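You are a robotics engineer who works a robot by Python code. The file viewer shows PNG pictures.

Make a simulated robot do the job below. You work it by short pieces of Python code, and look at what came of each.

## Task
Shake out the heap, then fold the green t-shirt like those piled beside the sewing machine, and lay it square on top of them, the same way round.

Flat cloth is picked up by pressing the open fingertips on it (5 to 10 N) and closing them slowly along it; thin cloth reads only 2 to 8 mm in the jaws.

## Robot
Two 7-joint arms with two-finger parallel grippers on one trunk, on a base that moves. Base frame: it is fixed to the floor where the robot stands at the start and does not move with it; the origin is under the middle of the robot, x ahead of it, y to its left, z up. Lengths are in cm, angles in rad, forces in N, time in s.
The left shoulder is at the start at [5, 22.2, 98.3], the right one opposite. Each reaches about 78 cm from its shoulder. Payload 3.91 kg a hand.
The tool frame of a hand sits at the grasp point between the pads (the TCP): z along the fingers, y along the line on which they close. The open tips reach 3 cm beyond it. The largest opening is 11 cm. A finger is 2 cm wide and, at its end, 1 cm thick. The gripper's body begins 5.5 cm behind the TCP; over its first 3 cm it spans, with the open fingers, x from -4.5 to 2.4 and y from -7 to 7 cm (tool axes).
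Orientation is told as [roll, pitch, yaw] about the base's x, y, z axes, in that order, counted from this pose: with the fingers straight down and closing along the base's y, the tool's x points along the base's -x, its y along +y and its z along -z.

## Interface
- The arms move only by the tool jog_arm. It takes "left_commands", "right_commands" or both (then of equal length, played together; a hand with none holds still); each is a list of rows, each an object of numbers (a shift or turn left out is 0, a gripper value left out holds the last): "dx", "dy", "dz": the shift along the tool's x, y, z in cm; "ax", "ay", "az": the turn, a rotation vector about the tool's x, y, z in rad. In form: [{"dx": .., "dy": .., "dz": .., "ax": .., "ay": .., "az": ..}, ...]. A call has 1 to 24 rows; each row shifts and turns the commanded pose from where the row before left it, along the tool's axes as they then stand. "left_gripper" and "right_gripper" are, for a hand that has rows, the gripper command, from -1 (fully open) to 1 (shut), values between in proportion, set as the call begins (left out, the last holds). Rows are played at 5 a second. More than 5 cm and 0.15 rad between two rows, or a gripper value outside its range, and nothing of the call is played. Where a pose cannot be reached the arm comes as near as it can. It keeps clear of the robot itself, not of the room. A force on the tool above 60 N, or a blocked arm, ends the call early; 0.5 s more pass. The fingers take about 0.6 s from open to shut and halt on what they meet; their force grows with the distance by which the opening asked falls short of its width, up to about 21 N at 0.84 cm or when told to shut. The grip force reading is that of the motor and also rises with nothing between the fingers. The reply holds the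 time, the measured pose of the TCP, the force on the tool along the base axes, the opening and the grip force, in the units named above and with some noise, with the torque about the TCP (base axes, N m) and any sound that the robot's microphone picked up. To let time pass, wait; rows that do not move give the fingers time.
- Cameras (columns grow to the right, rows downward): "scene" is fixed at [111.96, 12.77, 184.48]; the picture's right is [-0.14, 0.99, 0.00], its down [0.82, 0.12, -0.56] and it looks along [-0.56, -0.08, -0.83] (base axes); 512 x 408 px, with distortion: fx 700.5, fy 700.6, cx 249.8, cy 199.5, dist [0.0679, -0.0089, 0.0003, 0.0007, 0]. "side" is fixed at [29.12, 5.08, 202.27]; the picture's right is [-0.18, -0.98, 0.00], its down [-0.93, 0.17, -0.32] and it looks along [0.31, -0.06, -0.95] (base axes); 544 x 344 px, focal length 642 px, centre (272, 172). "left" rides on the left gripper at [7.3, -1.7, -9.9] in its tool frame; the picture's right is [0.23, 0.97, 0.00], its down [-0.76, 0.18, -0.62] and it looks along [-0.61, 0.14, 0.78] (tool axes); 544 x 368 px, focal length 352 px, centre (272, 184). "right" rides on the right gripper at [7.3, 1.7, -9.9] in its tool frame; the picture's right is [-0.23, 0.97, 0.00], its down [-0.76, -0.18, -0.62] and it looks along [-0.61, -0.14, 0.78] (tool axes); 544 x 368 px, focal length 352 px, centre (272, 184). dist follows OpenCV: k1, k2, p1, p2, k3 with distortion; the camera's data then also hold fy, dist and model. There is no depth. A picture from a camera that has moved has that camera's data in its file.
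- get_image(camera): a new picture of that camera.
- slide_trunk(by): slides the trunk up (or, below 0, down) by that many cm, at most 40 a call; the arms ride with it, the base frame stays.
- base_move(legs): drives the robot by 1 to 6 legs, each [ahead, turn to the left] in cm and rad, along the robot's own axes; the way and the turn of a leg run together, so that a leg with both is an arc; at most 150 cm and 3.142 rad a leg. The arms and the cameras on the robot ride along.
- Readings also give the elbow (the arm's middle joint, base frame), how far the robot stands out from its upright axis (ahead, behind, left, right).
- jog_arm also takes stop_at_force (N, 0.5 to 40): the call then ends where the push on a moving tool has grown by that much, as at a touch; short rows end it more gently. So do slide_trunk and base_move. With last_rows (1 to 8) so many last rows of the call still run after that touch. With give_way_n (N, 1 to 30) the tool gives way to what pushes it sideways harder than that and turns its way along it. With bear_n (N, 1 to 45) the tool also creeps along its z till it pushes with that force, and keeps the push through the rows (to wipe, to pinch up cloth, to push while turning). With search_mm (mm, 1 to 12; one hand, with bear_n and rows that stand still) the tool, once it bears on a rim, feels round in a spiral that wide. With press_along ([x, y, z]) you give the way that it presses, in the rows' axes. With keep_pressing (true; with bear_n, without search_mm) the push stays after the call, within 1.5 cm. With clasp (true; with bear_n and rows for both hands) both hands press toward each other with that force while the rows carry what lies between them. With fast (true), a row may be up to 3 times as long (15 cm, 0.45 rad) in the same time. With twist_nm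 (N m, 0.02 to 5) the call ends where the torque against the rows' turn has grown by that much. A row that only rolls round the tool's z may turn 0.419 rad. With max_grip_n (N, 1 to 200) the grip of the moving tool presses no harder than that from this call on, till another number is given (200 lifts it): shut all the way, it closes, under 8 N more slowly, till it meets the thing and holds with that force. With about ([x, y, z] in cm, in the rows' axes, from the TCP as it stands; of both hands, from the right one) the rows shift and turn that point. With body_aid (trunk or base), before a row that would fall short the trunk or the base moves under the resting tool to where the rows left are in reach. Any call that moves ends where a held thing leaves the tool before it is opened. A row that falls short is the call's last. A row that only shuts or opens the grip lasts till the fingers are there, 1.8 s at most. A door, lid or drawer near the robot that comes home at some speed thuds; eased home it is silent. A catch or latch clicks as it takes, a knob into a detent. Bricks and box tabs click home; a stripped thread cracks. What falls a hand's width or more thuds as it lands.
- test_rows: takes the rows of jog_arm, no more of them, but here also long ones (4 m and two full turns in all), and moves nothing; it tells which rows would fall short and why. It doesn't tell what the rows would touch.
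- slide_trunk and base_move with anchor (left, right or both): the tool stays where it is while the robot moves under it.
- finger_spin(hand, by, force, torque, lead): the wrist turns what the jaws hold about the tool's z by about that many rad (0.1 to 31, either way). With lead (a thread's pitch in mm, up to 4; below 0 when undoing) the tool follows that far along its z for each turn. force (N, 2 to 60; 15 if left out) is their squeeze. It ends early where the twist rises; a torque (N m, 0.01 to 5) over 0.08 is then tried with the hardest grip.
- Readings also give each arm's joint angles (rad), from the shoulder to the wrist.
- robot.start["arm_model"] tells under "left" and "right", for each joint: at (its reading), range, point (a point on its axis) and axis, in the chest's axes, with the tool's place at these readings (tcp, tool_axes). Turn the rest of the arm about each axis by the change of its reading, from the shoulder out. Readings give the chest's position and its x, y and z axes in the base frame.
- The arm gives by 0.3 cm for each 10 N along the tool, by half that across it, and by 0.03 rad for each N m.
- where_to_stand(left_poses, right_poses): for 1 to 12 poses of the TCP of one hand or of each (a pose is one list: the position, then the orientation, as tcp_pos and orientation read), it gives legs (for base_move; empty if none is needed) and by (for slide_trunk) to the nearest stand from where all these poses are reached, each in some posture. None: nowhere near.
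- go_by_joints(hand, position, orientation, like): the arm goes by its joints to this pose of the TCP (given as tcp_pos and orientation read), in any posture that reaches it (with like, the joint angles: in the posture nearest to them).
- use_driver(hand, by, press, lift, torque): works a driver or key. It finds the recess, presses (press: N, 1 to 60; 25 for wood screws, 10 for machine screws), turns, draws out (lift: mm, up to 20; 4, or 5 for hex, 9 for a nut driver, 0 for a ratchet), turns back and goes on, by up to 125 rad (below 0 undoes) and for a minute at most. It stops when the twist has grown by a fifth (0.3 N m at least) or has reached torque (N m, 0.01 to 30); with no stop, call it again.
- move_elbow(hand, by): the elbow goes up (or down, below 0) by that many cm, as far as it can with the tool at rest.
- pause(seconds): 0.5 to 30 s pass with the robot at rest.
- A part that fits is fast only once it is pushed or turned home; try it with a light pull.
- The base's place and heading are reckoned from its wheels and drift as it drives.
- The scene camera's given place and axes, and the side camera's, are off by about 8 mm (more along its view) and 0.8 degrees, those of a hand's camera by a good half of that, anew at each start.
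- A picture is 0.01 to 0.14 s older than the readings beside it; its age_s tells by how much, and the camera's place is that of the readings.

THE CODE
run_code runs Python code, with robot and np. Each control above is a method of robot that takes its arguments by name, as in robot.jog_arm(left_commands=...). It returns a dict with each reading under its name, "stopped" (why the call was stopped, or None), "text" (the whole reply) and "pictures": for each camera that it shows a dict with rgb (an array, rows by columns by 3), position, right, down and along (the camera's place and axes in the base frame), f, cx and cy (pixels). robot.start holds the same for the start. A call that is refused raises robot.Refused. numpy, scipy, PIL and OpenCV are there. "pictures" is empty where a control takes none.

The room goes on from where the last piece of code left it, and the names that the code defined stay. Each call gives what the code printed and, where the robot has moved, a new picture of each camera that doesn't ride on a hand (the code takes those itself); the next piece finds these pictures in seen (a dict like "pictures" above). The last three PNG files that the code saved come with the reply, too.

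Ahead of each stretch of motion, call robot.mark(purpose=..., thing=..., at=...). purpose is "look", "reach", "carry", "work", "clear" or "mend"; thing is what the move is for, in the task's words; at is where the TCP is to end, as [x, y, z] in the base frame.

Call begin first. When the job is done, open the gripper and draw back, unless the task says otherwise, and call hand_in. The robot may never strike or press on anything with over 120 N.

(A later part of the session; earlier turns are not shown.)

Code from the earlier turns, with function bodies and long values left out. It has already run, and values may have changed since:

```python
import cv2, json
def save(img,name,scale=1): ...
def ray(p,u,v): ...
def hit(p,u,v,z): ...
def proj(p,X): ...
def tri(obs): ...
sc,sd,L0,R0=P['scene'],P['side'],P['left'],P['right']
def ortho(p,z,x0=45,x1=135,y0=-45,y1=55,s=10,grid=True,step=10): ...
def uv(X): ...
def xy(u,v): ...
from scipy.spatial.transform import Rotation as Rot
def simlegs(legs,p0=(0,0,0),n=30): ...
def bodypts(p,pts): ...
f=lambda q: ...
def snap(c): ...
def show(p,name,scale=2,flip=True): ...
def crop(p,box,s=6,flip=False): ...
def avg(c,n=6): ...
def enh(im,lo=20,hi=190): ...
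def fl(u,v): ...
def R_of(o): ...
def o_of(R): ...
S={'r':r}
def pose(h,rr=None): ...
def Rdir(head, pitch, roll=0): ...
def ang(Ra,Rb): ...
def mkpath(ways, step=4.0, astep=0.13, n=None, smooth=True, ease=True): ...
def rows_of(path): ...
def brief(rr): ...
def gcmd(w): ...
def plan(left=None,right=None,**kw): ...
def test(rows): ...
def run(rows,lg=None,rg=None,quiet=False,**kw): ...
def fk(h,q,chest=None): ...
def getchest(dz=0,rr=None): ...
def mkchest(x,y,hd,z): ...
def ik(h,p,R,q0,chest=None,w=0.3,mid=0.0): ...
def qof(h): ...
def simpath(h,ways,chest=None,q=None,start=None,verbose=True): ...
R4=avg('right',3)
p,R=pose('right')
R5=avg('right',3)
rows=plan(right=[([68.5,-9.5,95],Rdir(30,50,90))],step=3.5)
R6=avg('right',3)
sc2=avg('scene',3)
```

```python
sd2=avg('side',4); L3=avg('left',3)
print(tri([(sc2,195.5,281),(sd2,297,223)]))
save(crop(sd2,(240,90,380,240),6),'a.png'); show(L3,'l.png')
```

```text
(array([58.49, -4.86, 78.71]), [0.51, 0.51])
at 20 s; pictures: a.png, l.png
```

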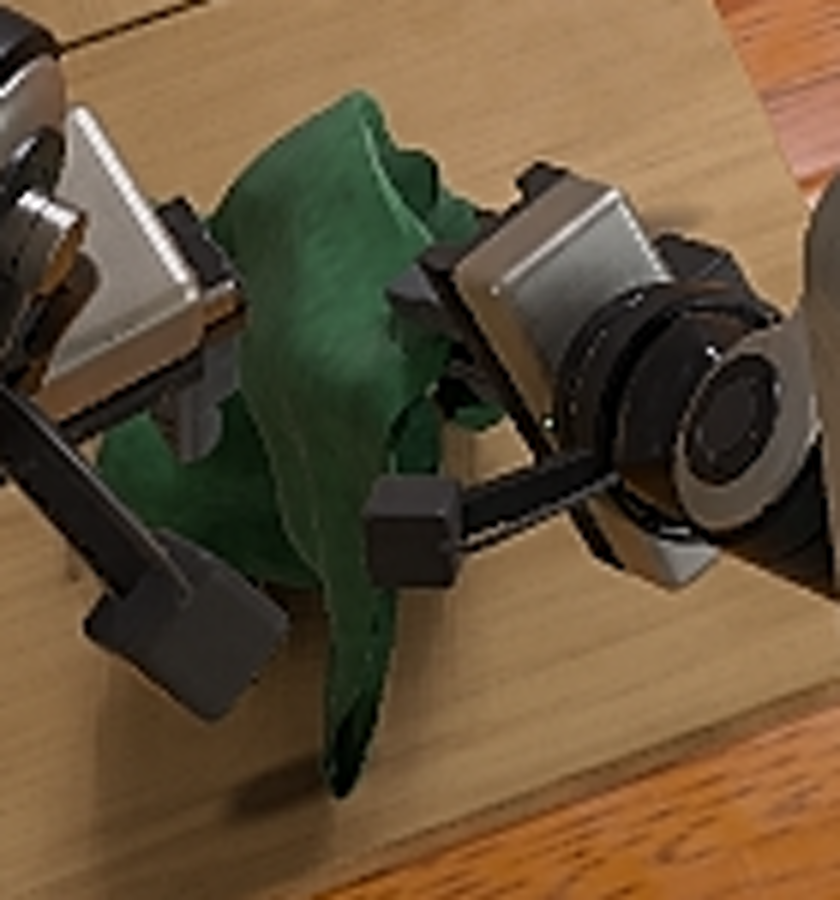

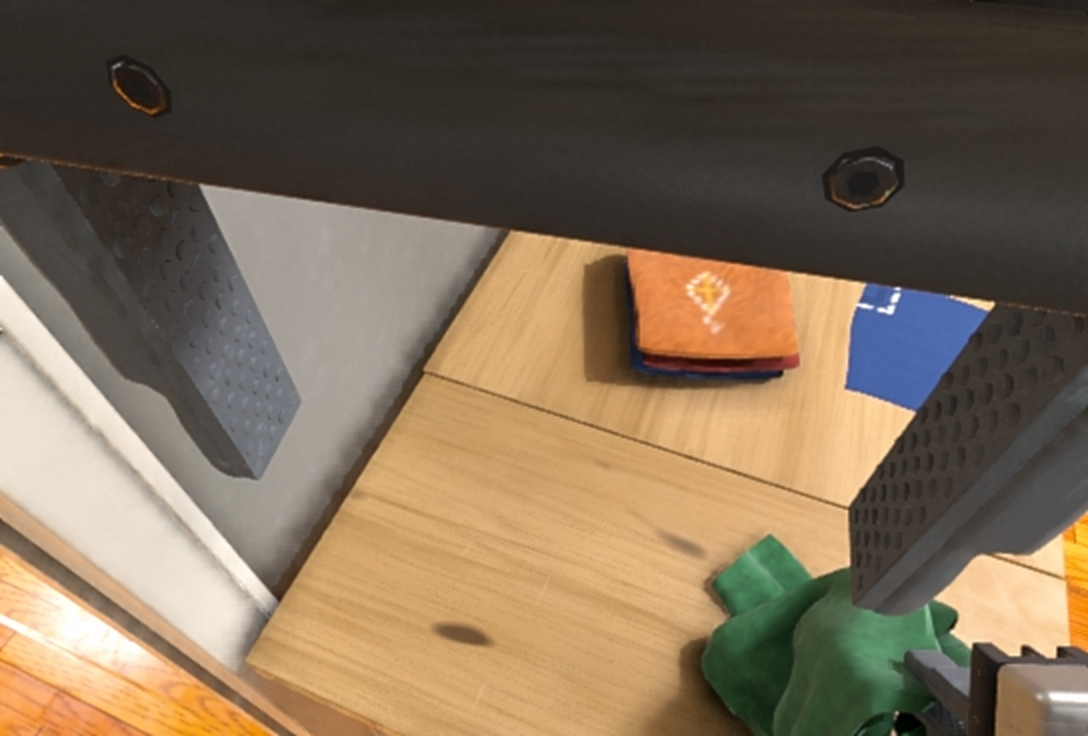

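```python
wl=[([58,13,116],Rdir(0,60,-80)),([62,14,103],Rdir(-25,25,-180))]
wr=[([74,-9,108],Rdir(20,52,90)),([80,-8,121],Rdir(8,55,90))]
simpath('left',wl); simpath('right',wr)
rows=plan(left=wl,right=wr,step=4.5,astep=.145); test(rows)
```

```text
left [ 58  13 116] err 0.0 0.00 q [ 2.93  1.06 -2.28  2.27 -1.13  1.25 -1.03] elbow [ 25.24  29.7  128.72] uv [-25.32  63.99]
   left [ 62  14 103] err 0.0 0.00 q [ 2.46  1.65 -2.54  2.43 -1.75  0.43  0.09] elbow [ 19.88  32.69 111.36] uv [-30.08  67.89]
   right [ 74  -9 108] err 0.0 0.00 q [ 2.31  0.42 -1.95  2.11 -1.7   1.23  0.12] elbow [ 67.48 -40.2  131.56] uv [  3.86 -12.28]
   right [ 80  -8 121] err 0.0 0.00 q [ 2.39  0.32 -1.85  1.57 -1.4   1.48 -0.2 ] elbow [ 65.45 -38.04 134.08] uv [ 2.25 -9.79]
20 rows: every row is in reach
at 22 s; pictures: scene, side
```

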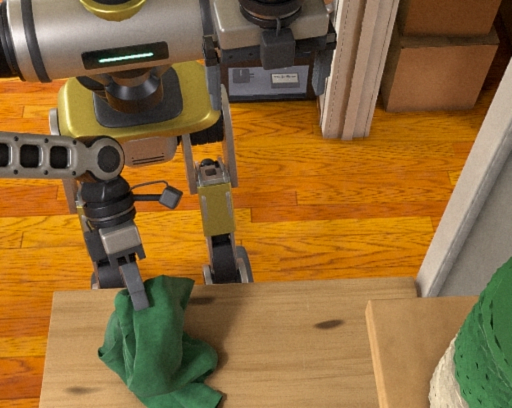

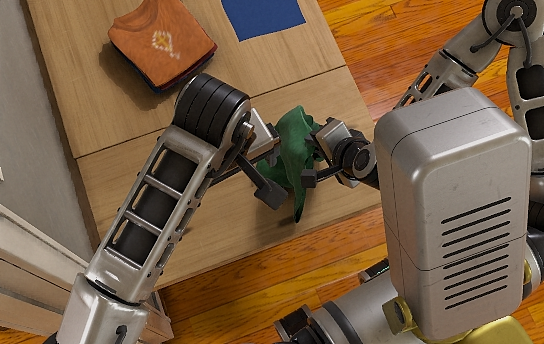

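```python
r=run(rows,lg=gcmd(7))
L4=avg('left',3); sc2=avg('scene',3); sd2=avg('side',3)
show(L4,'l.png',2,flip=False); save(crop(sc2,(0,150,330,408),3),'a.png'); save(crop(sd2,(180,0,420,240),4),'b.png')
```

```text
t 27.2 stopped: None
  left [61.95, 13.97, 102.94] [0.014, 1.136, 2.716] F [-1.0, -0.6, 0.8] w 7.0 0.1 elbow [19.9, 32.8, 112.3] uv [-30.03  67.99] q [2.115, 1.627, -2.211, 2.431, -1.749, 0.396, 0.101]
  right [79.95, -7.98, 120.95] [0.613, 0.002, -1.426] F [0.2, 0.9, 0.0] w 0.88 21.0 elbow [64.9, -38.1, 134.7] uv [ 1.7  -9.76] q [2.423, 0.318, -1.887, 1.578, -1.372, 1.44, -0.209]
at 28 s; pictures: scene, side, l.png, a.png, b.png
```

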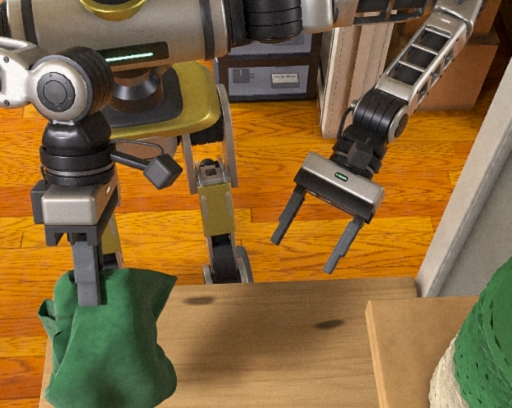

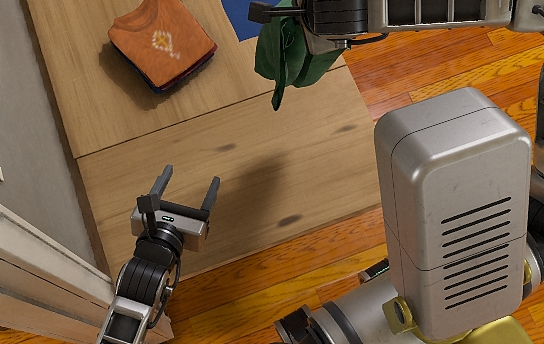

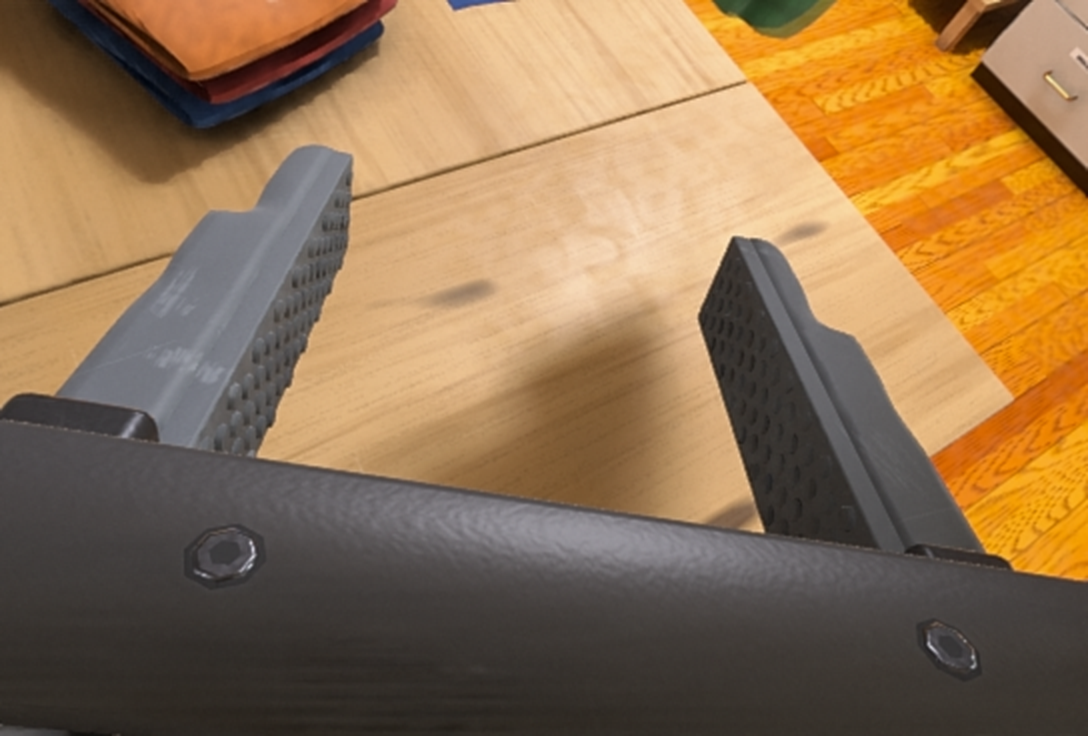

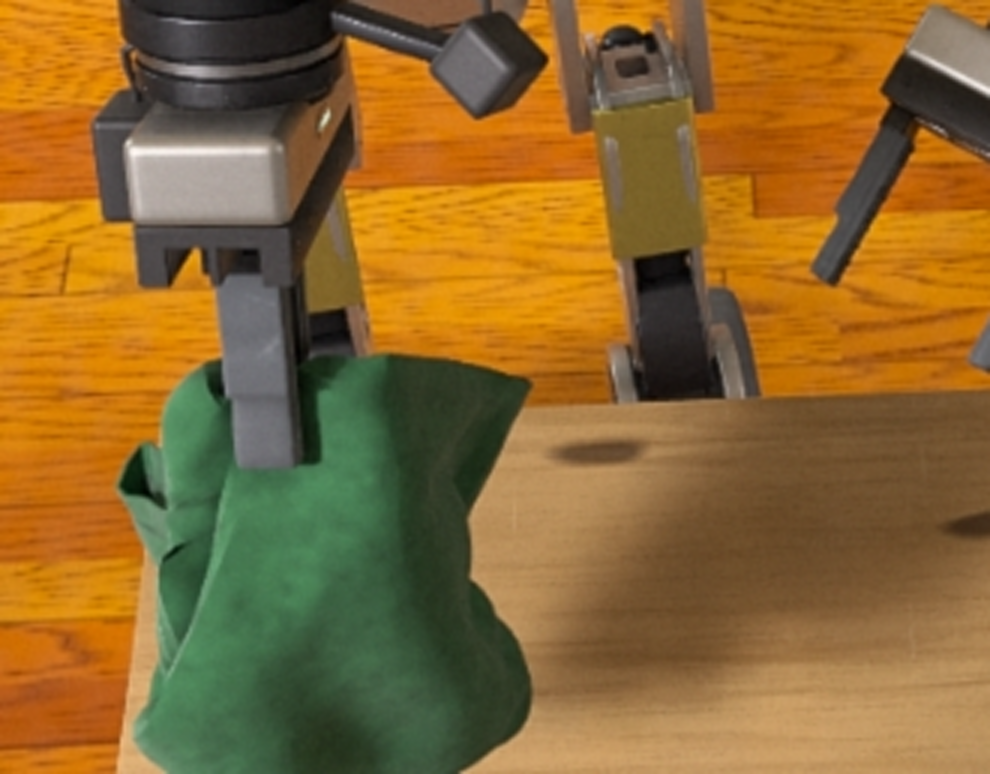

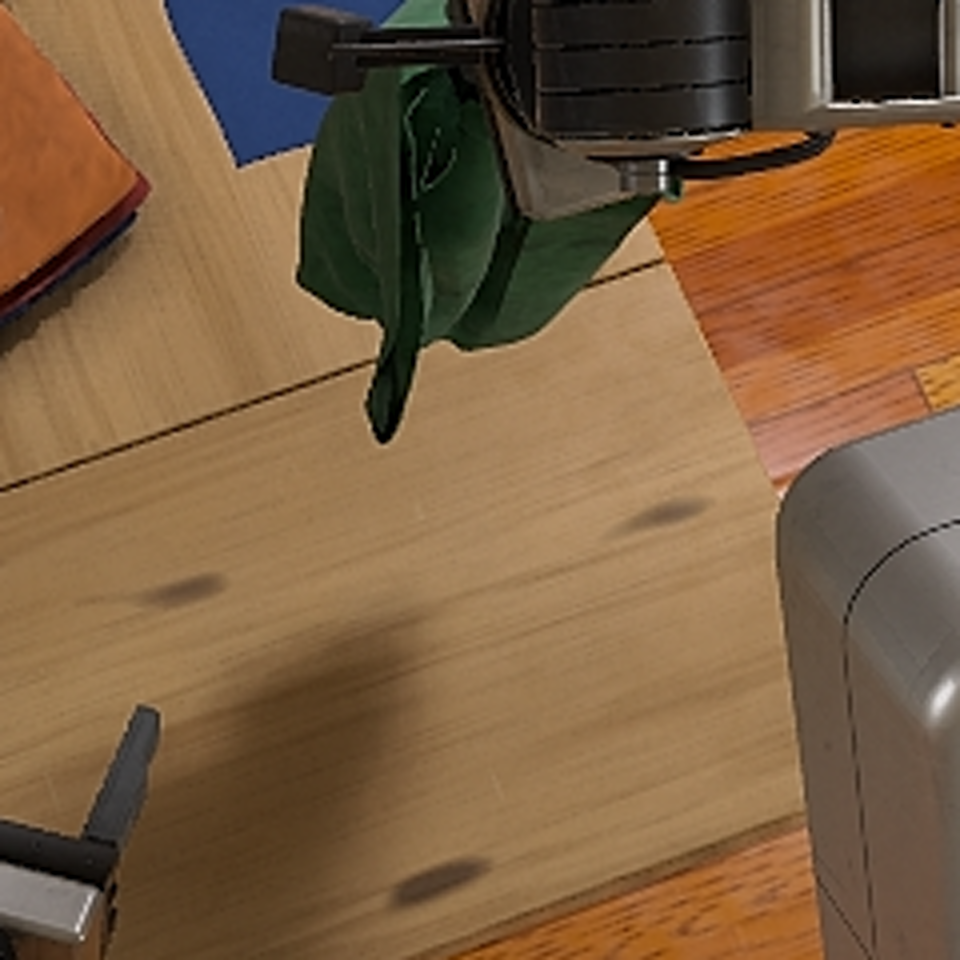

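```python
B,e=tri([(sc2,176.5,277),(sd2,276,110.5)]);print(B,e)
print('side seam',tri([(sc2,156,320),(sd2,274,80)]))
print('hem',tri([(sc2,135,269),(sd2,282,50)]))
RbL=Rdir(-20,12,-180)
gB=B+np.array([np.cos(np.radians(-20)),np.sin(np.radians(-20)),0])*0.5+[0,0,1.2]
simpath('left',[(gB-7*RbL[:,2],RbL),(gB,RbL)])
```

```text
[ 71.58  -3.01 105.02] [0.41, 0.41]
side seam (array([ 77.47,  -4.08, 104.43]), [0.09, 0.09])
hem (array([ 76.67,  -5.25, 115.7 ]), [0.04, 0.04])
   left [ 65.61  -0.84 107.68] err 3.0 0.09 q [ 1.37  0.98 -1.43  2.48 -2.83  0.78  1.24] elbow [ 38.34  32.66 109.93] uv [-11.91  64.59]
   left [ 72.05  -3.18 106.22] err 0.4 0.01 q [ 0.67  0.5  -0.79  2.38 -2.83  1.09  0.62] elbow [41.65 22.69 93.27] uv [-10.42  54.19]
at 28 s; pictures: none, as the robot has not moved
```

```python
for hd,pt in [(-38,20),(-45,20),(-50,25)]:
    RbL=Rdir(hd,pt,-180)
    Cb=B+2.9*np.array([np.cos(np.radians(-18)),np.sin(np.radians(-18)),0])+[0,0,1.6]
    gB=Cb-3*RbL[:,2]
    print(hd,pt,gB)
    simpath('left',[(gB-6*RbL[:,2],RbL),(gB,RbL)])
    test(plan(left=[(gB-6*RbL[:,2],RbL),(gB,RbL)]))
```

```text
-38 20 [ 72.11  -2.17 107.65]
   left [ 67.67   1.3  109.7 ] err 0.0 0.00 q [ 1.99  1.1  -1.92  2.37 -2.13  0.33  0.77] elbow [ 34.05  33.36 118.99] uv [-16.    66.04]
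   left [ 72.11  -2.17 107.65] err 0.0 0.00 q [ 1.77  0.89 -1.76  2.24 -2.38  0.4   0.96] elbow [ 40.73  31.75 116.99] uv [-9.72 63.27]
7 rows: every row is in reach
-45 20 [ 72.34  -1.91 107.65]
   left [ 68.35   2.08 109.7 ] err 0.0 0.00 q [ 2.03  1.1  -1.98  2.26 -1.36  0.23 -0.05] elbow [ 33.89  33.3  119.43] uv [-16.18  66.01]
   left [ 72.34  -1.91 107.65] err 0.0 0.00 q [ 1.8   0.9  -1.81  2.16 -1.91  0.25  0.46] elbow [ 40.33  31.85 117.49] uv [-10.1   63.44]
7 rows: every row is in reach
-50 25 [ 72.59  -1.82 107.89]
   left [ 69.09   2.34 110.42] err 0.0 0.00 q [ 1.98  1.06 -1.85  2.16 -1.03  0.42 -0.37] elbow [ 35.13  33.11 119.22] uv [-14.99  65.6 ]
   left [ 72.59  -1.82 107.89] err 0.0 0.00 q [ 2.    0.84 -1.98  2.08 -1.16  0.23 -0.22] elbow [ 40.83  30.74 121.42] uv [-9.8  62.26]
7 rows: every row is in reach
at 28 s; pictures: scene, side
```

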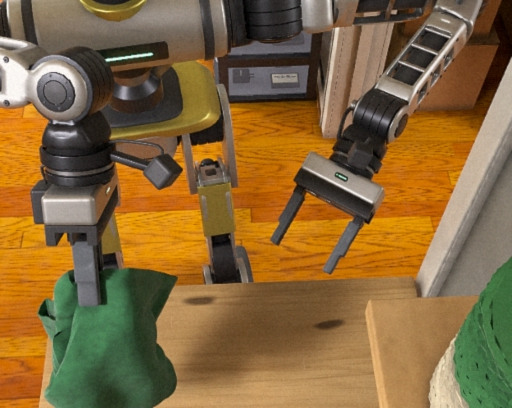

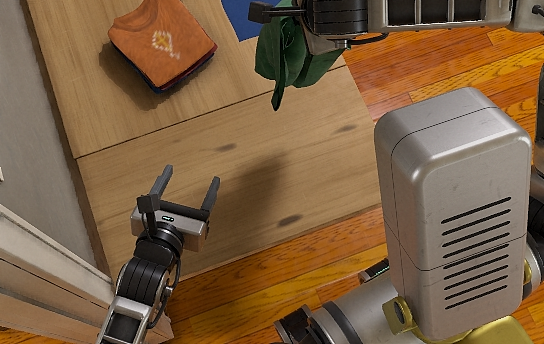

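```python
pr,Rr=pose('right')
Rz=lambda d: Rot.from_euler('z',d,degrees=True).as_matrix()
Bn=np.array([67.5,2.5,105])
prn=Bn-Rz(-15)@(B-pr); Rrn=Rz(-15)@Rr
RbL=Rdir(-40,20,-180)
fB=np.array([np.cos(np.radians(-33)),np.sin(np.radians(-33)),0])
gB=Bn+2.9*fB+[0,0,1.6]-3*RbL[:,2]
wl=[(gB-5.5*RbL[:,2],RbL)]; wr=[(prn,Rrn)]
simpath('left',wl+[(gB,RbL)]); simpath('right',wr)
robot.mark(purpose="reach",thing="free hem corner of the green t-shirt",at=gB.round(1).tolist())
rows=plan(left=wl,right=wr,step=1.8); t=test(rows)
if 'every row' in t['text']:
    r=run(rows,lg=gcmd(6))
    L5=avg('left',3); sc2=avg('scene',3); sd2=avg('side',3)
    show(L5,'l.png',2,flip=False); save(crop(sc2,(50,120,380,378),3),'a.png'); save(crop(sd2,(150,0,390,240),4),'b.png')
```

```text
left [ 63.81   6.05 109.51] err 0.0 0.00 q [ 2.16  1.36 -2.08  2.41 -1.37  0.31 -0.08] elbow [ 26.4   33.94 116.92] uv [-23.43  67.96]
   left [ 67.77   2.73 107.63] err 0.0 0.00 q [ 1.92  1.15 -1.92  2.33 -1.95  0.26  0.49] elbow [ 33.11  33.75 117.47] uv [-16.87  66.59]
   right [ 74.3   -4.47 120.93] err 0.0 0.00 q [ 2.48  0.09 -1.88  1.5  -1.26  1.58  0.12] elbow [ 61.96 -32.06 136.56] uv [-0.13 -3.29]
7 rows: every row is in reach
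t 29.9 stopped: None
  left [63.83, 6.02, 109.53] [-0.03, 1.215, 2.414] F [-1.5, -0.2, 0.1] w 5.98 0.1 elbow [26.5, 34.0, 116.8] uv [-23.33  68.01] q [2.142, 1.361, -2.056, 2.407, -1.382, 0.323, -0.073]
  right [74.33, -4.49, 120.95] [0.611, 0.0, -1.688] F [0.7, -0.4, -0.9] w 0.88 20.7 elbow [62.2, -32.1, 136.4] uv [ 0.1  -3.37] q [2.473, 0.094, -1.871, 1.492, -1.269, 1.593, 0.122]
at 31 s; pictures: scene, side, l.png, a.png, b.png
```

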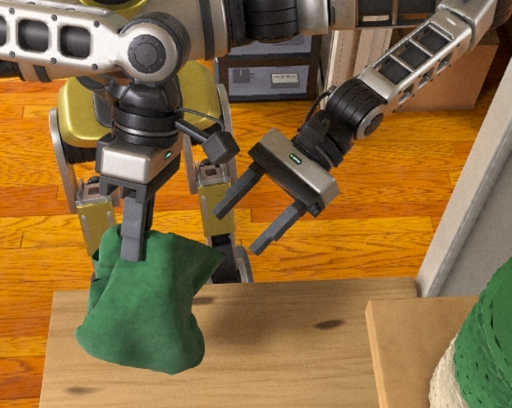

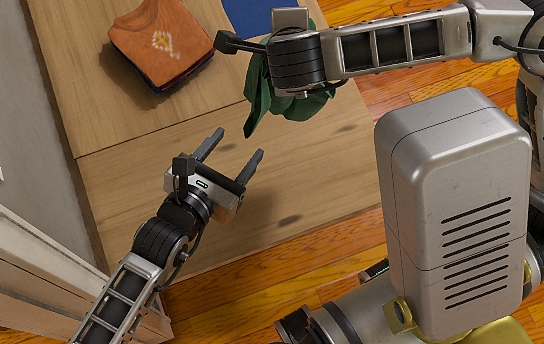

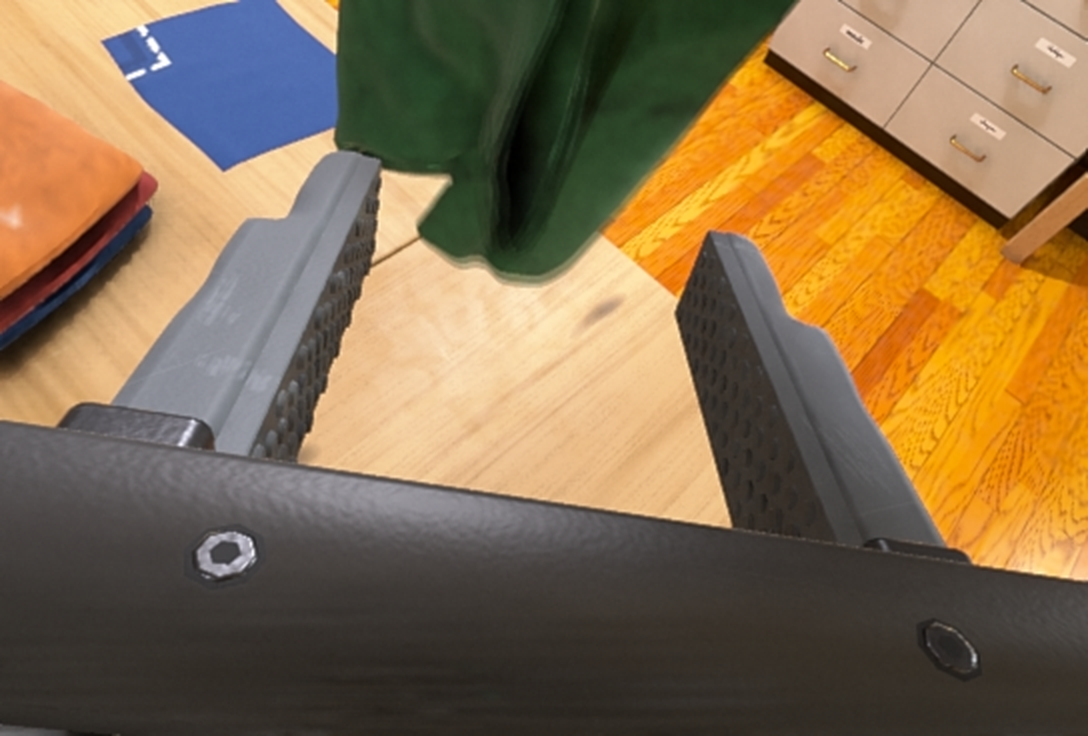

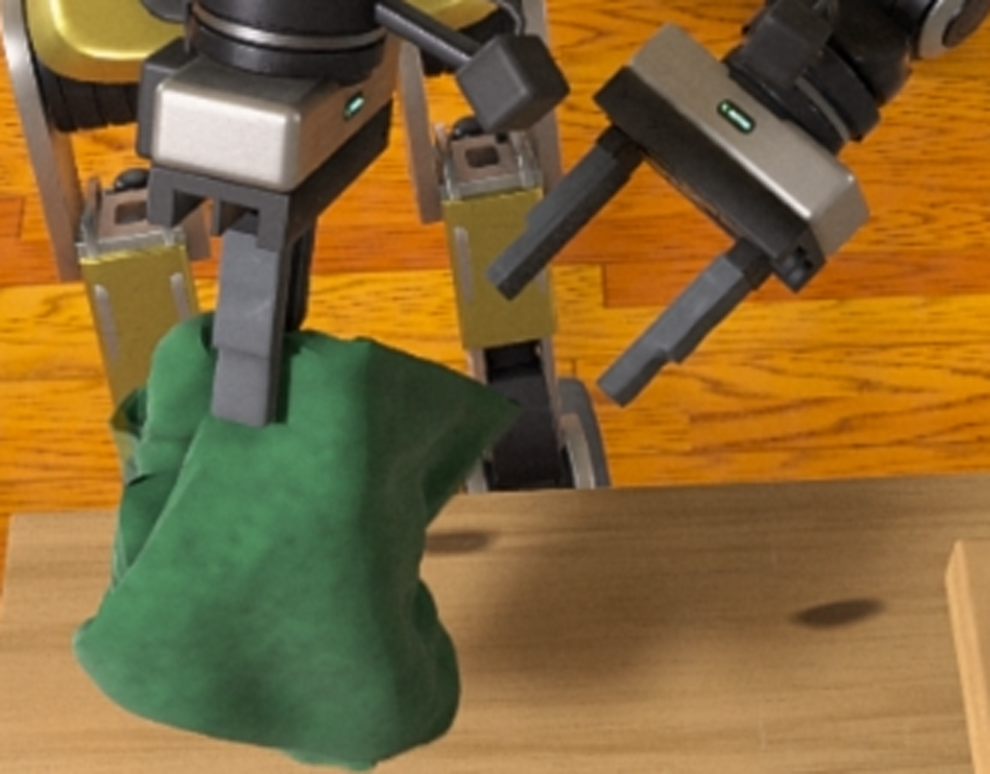

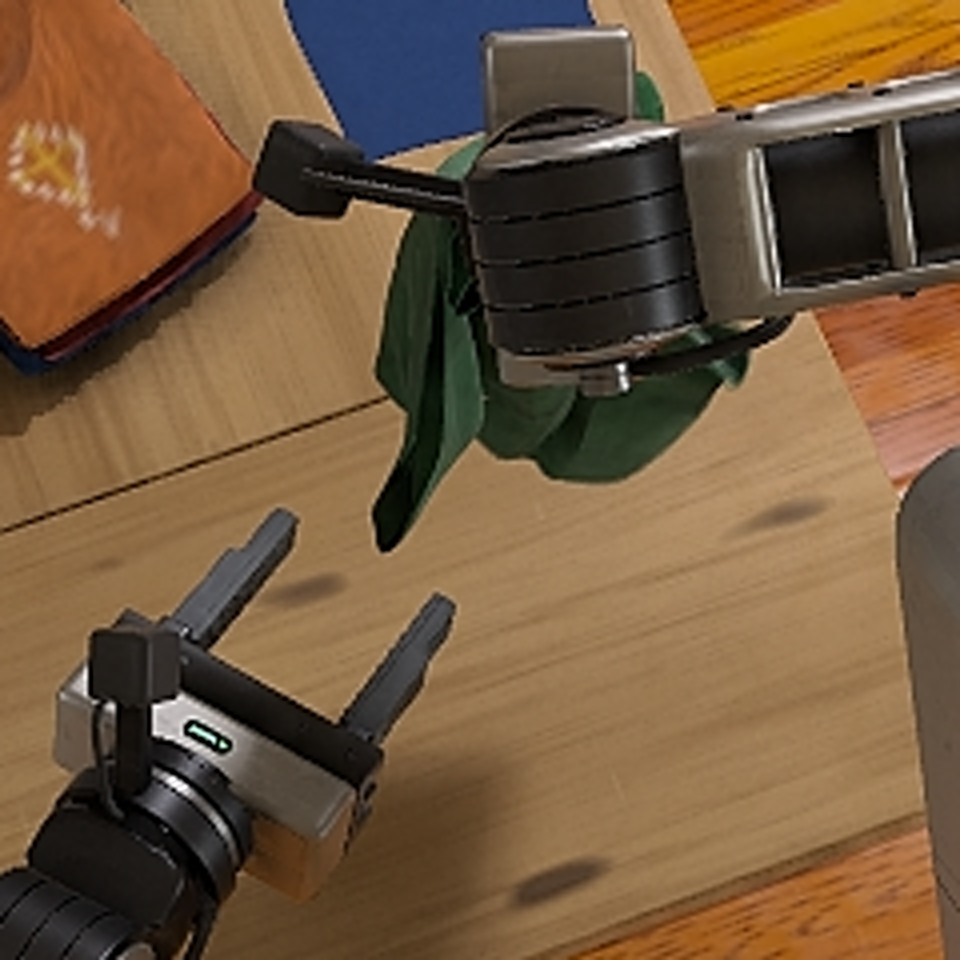

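```python
B2,e=tri([(sc2,224,255),(sd2,246.5,137.5)]);print(B2,e, tri([(sc2,224,255),(sd2,246.5,137.5),(L5,251,128)]))
p,R=pose('left')
print(tri([(sc2,217,216),(sd2,261,150)])[0],tri([(sc2,254,251),(sd2,222,129)])[0],[p+R@[0,s*3.45,3] for s in (1,-1)])
off=(p+R@[0,0,3])-(tri([(sc2,217,216),(sd2,261,150)])[0]+tri([(sc2,254,251),(sd2,222,129)])[0])/2
print(off,B2+off)
```

```text
[ 67.67   2.54 105.26] [0.35, 0.35] (array([ 67.93,   2.75, 105.42]), [0.24, 0.62, 0.57])
[ 63.89   0.93 108.47] [ 68.45   6.38 108.6 ] [array([ 63.77,   1.58, 108.45]), array([ 68.21,   6.86, 108.52])]
[-0.18  0.56 -0.05] [ 67.49   3.11 105.21]
at 31 s; pictures: none, as the robot has not moved
```

```python
Bn=np.array([67.6,3.0,105.2])
gB=Bn+3.2*fB+[0,0,1.5]-3*RbL[:,2]
r=run(plan(left=[(gB,RbL)],step=2.0),quiet=True)
L6=snap('left')
r=run({'left':[{},{},{},{}]},lg=1)
L7=snap('left'); save(np.vstack([L6['rgb'],L7['rgb']]),'l.png',1.6)
```

```text
t 34.4 stopped: None
  left [68.13, 3.03, 107.69] [0.017, 1.227, 2.461] F [-1.9, -0.2, -0.1] w 0.28 20.7 elbow [33.2, 33.6, 118.2] uv [-16.8   66.43] q [1.977, 1.136, -1.993, 2.318, -1.95, 0.218, 0.501]
  right [74.36, -4.51, 120.94] [0.611, 0.0, -1.688] F [0.3, -0.5, -1.1] w 0.88 20.6 elbow [62.2, -32.1, 136.4] uv [ 0.1  -3.37] q [2.473, 0.096, -1.871, 1.492, -1.269, 1.593, 0.12]
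at 34 s; pictures: scene, side, l.png
```

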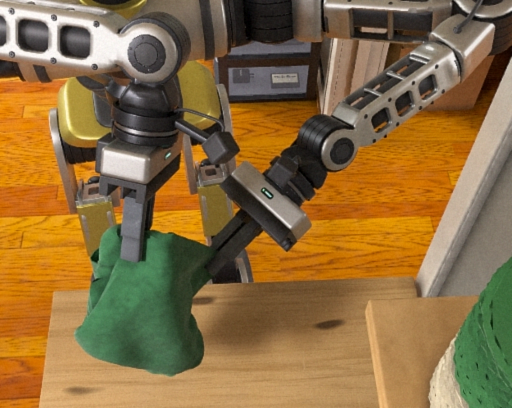

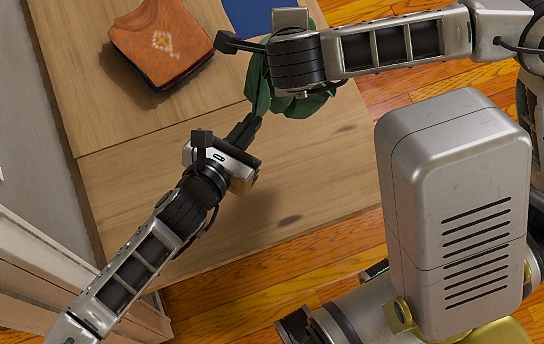

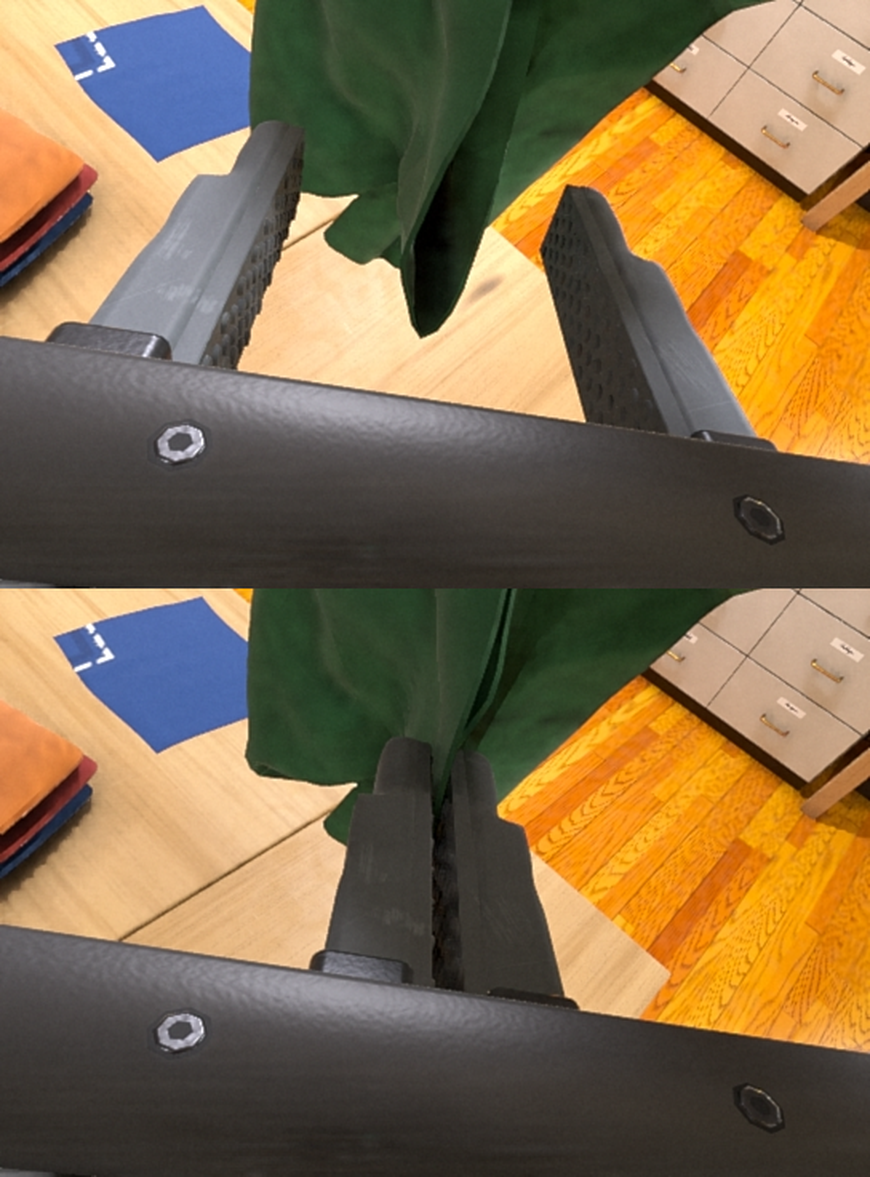

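```python
RhL=Rdir(0,55,-105)
wl=[([68,6,116],Rdir(-25,38,-145)),([68,7,123],RhL)]
wr=[([74,-6.5,120],Rdir(0,52,90)),([75,-10,116],Rdir(15,50,90))]
simpath('left',wl); simpath('right',wr)
rows=plan(left=wl,right=wr,step=3); t=test(rows)
pa=mkpath({'left':[pose('left')]+[(np.array(p,float),R) for p,R in wl],'right':[pose('right')]+[(np.array(p,float),R) for p,R in wr]},step=3)
def tip(p,R): return p+2*R[:,2]
def cam(h,p,R): return p+R@[7.3,-1.7 if h=='left' else 1.7,-9.9]
for a,b in zip(pa['left'],pa['right']): print(round(np.linalg.norm(tip(*a)-tip(*b)),1),round(np.linalg.norm(cam('left',*a)-cam('right',*b)),1))
```

```text
left [ 68   6 116] err 0.0 0.00 q [ 2.35  1.02 -1.89  2.21 -1.45  0.79 -0.09] elbow [ 33.14  31.64 125.02] uv [-17.21  64.5 ]
   left [ 68   7 123] err 0.0 0.00 q [ 2.53  0.72 -1.83  1.89 -1.22  1.31 -0.49] elbow [ 36.5   26.26 132.38] uv [-14.85  58.62]
   right [ 74.   -6.5 120. ] err 0.0 0.00 q [ 2.5   0.2  -1.87  1.69 -1.34  1.52  0.11] elbow [ 62.58 -35.32 136.6 ] uv [-0.09 -6.61]
   right [ 75 -10 116] err 0.0 0.00 q [ 2.45  0.44 -1.9   1.98 -1.51  1.33 -0.  ] elbow [ 64.69 -41.73 134.43] uv [  0.85 -13.29]
11 rows: every row is in reach
15.1 15.0
14.7 14.0
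14.0 12.1
13.6 10.3
13.4 8.9
13.5 7.7
13.8 6.9
14.3 6.3
15.3 6.6
16.7 7.7
18.4 9.3
19.4 10.1
at 34 s; pictures: scene, side
```

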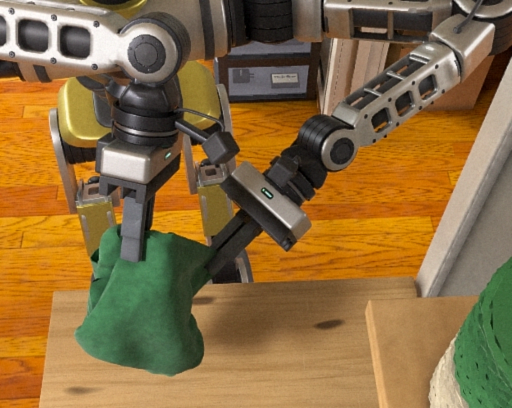

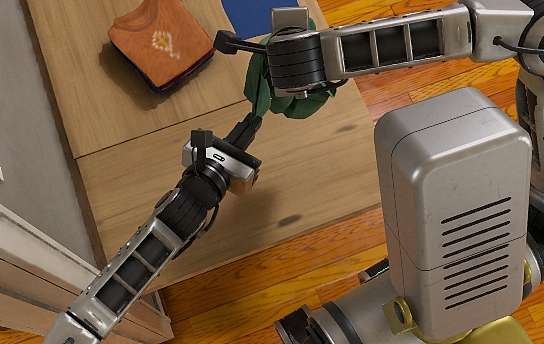

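```python
RhL=Rdir(-12,52,-115)
wl=[([68,7,116],Rdir(-32,36,-150)),([68,6,123],RhL)]
wr=[([74,-9,119],Rdir(22,52,100)),([73.5,-11,116],Rdir(42,50,110))]
def clear(wl,wr,**kw):
    pa=mkpath({'left':[pose('left')]+[(np.array(p,float),R) for p,R in wl],'right':[pose('right')]+[(np.array(p,float),R) for p,R in wr]},**kw)
    print('tips',np.array([np.linalg.norm(tip(*a)-tip(*b)) for a,b in zip(pa['left'],pa['right'])]).round(1))
    print('cams',np.array([np.linalg.norm(cam('left',*a)-cam('right',*b)) for a,b in zip(pa['left'],pa['right'])]).round(1))
clear(wl,wr,step=3); simpath('left',wl); simpath('right',wr)
rows=plan(left=wl,right=wr,step=3); t=test(rows)
```

```text
tips [15.1 14.9 14.9 15.2 15.6 16.  16.3 16.7 17.3 17.9 18.1]
cams [15.  14.3 13.2 12.5 12.3 12.1 11.8 11.7 11.8 12.  12.1]
   left [ 68   7 116] err 0.0 0.00 q [ 2.24  1.09 -1.82  2.16 -1.31  0.77 -0.29] elbow [ 32.45  32.64 122.6 ] uv [-17.71  65.61]
   left [ 68   6 123] err 0.0 0.00 q [ 2.46  0.78 -1.76  1.92 -1.21  1.24 -0.5 ] elbow [ 36.42  27.75 130.57] uv [-14.67  60.1 ]
   right [ 74  -9 119] err 0.0 0.00 q [ 2.46  0.45 -1.82  1.91 -1.42  1.34 -0.01] elbow [ 64.43 -42.22 134.58] uv [  0.51 -13.73]
   right [ 73.5 -11.  116. ] err 0.0 0.00 q [ 2.38  0.68 -1.81  2.11 -1.5   1.14 -0.13] elbow [ 65.82 -48.01 130.77] uv [  0.85 -19.67]
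10 rows: every row is in reach
at 34 s; pictures: scene, side
```

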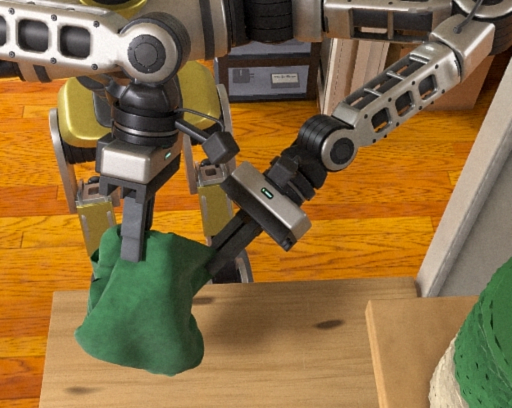

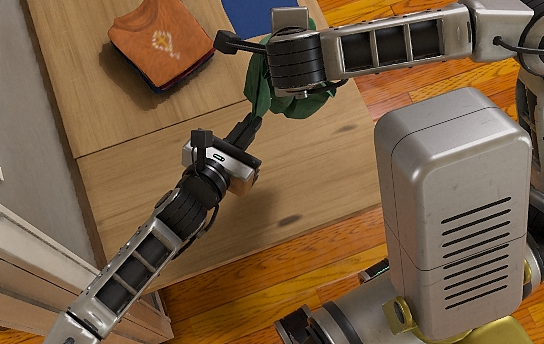

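```python
robot.mark(purpose="work",thing="green t-shirt: hang it from the left hand",at=[68,6,123])
r=run(rows)
sc2=snap('scene'); 
robot.mark(purpose="mend",thing="green t-shirt: free the sleeve caught with the hem corner",at=[70,-17,116])
p,R=pose('right')
rows=plan(right=[(p+[-2.5,-5.5,1],Rdir(50,42,115))],step=2)
rows['right']=[{},{}]+rows['right']
r=run(rows,rg=gcmd(6))
S['r']=robot.pause(seconds=1.0)
sc3=avg('scene',3); sd3=avg('side',3); R7=avg('right',2)
save(np.hstack([crop(sc2,(30,120,330,408),2),crop(sc3,(30,120,330,408),2)]),'a.png'); save(crop(sd3,(150,0,390,240),4),'b.png'); show(R7,'r.png',1.5,False)
```

```text
t 36.9 stopped: None
  left [68.01, 6.0, 123.01] [-0.618, 0.262, 1.716] F [-2.1, -1.4, -2.5] w 0.28 21.0 elbow [35.5, 27.1, 131.7] uv [-15.69  59.62] q [2.534, 0.768, -1.847, 1.915, -1.166, 1.187, -0.522]
  right [73.47, -10.89, 116.03] [0.67, 0.229, -1.112] F [1.9, 1.9, 0.0] w 0.88 21.4 elbow [65.7, -48.0, 130.9] uv [  0.73 -19.64] q [2.395, 0.675, -1.822, 2.11, -1.496, 1.127, -0.122]
t 39.0 stopped: None
  left [68.01, 6.02, 122.99] [-0.618, 0.264, 1.716] F [-2.0, -0.2, -1.7] w 0.28 20.6 elbow [35.5, 27.2, 131.6] uv [-15.67  59.72] q [2.534, 0.77, -1.847, 1.916, -1.166, 1.185, -0.522]
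  right [70.99, -16.41, 117.01] [0.784, 0.312, -1.005] F [4.1, 0.8, 0.0] w 6.02 0.0 elbow [63.3, -55.8, 126.9] uv [ -3.01 -26.89] q [2.435, 0.981, -1.768, 2.344, -1.517, 1.08, -0.185]
at 41 s; pictures: scene, side, a.png, b.png, r.png
```

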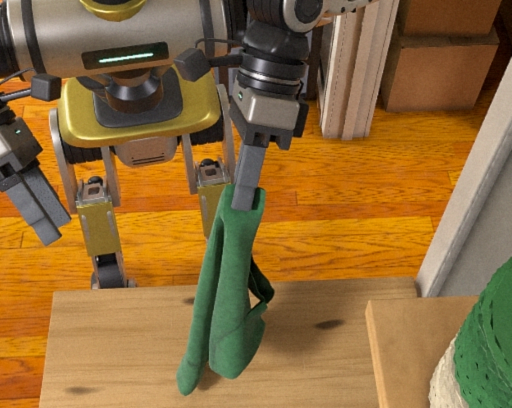

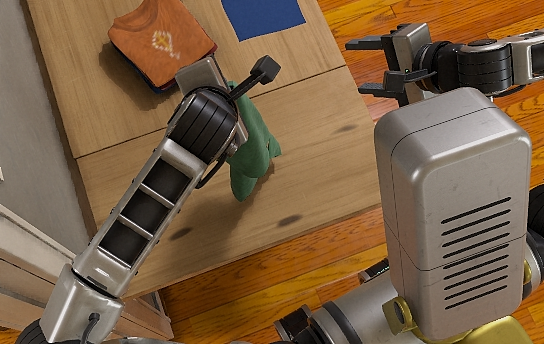

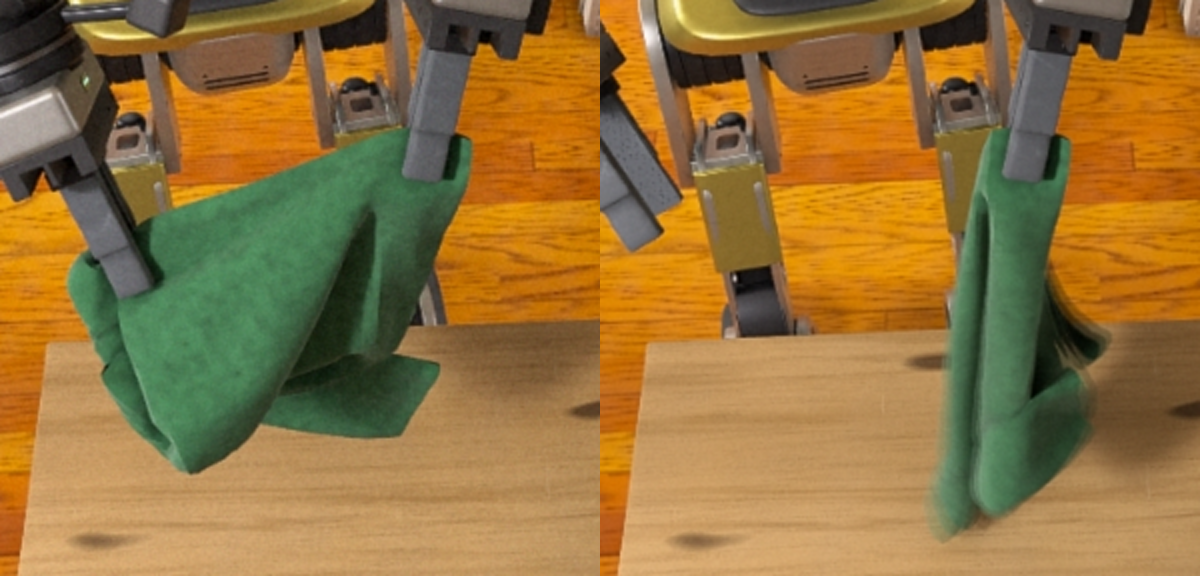

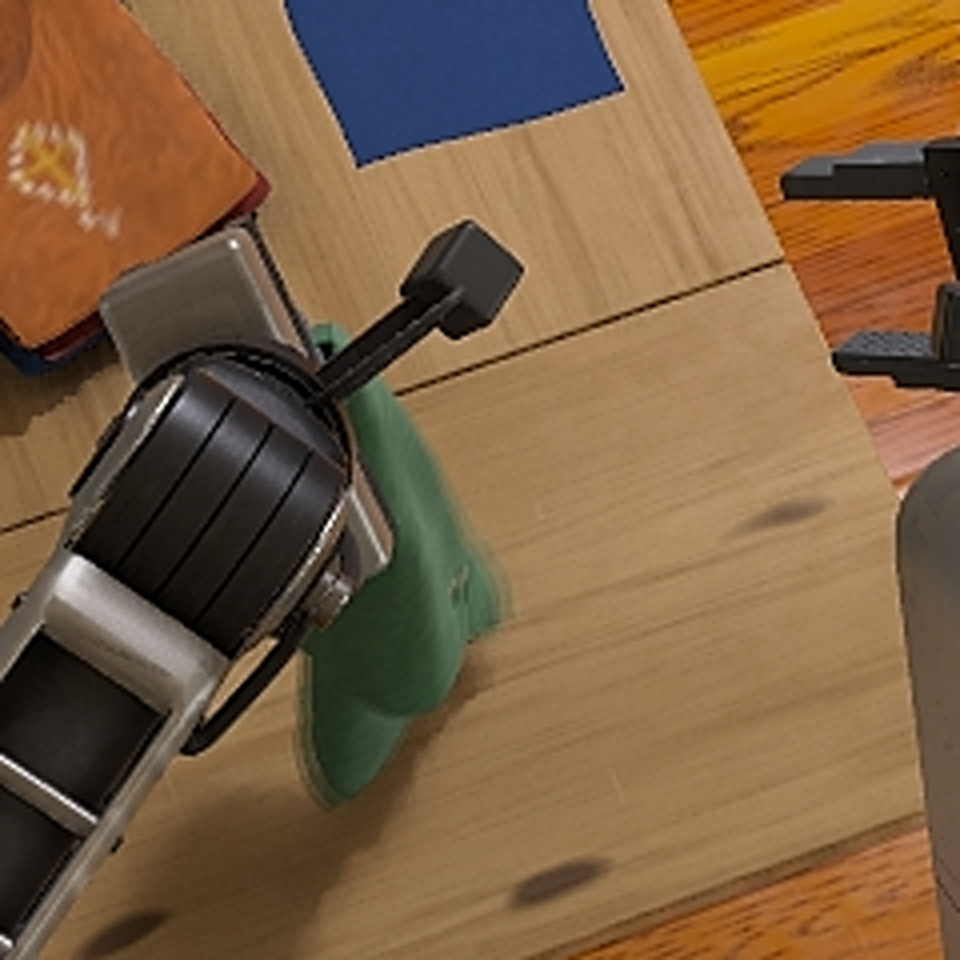

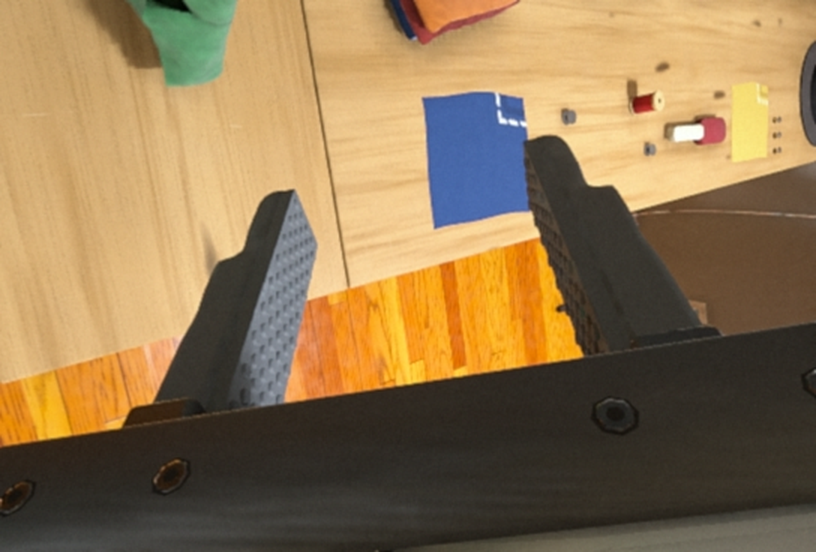

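```python
S['r']=robot.pause(seconds=2.0)
sc3=avg('scene',3); sd3=avg('side',3); R7=avg('right',2); L8=avg('left',3)
save(np.hstack([crop(sc3,(150,170,300,408),4),cv2.resize(crop(sd3,(200,65,300,215),6),(635,952))]),'a.png'); show(L8,'l.png',2,False); show(R7,'r.png',1.5,False)
```

```text
at 46 s; pictures: scene, side, a.png, l.png, r.png
```

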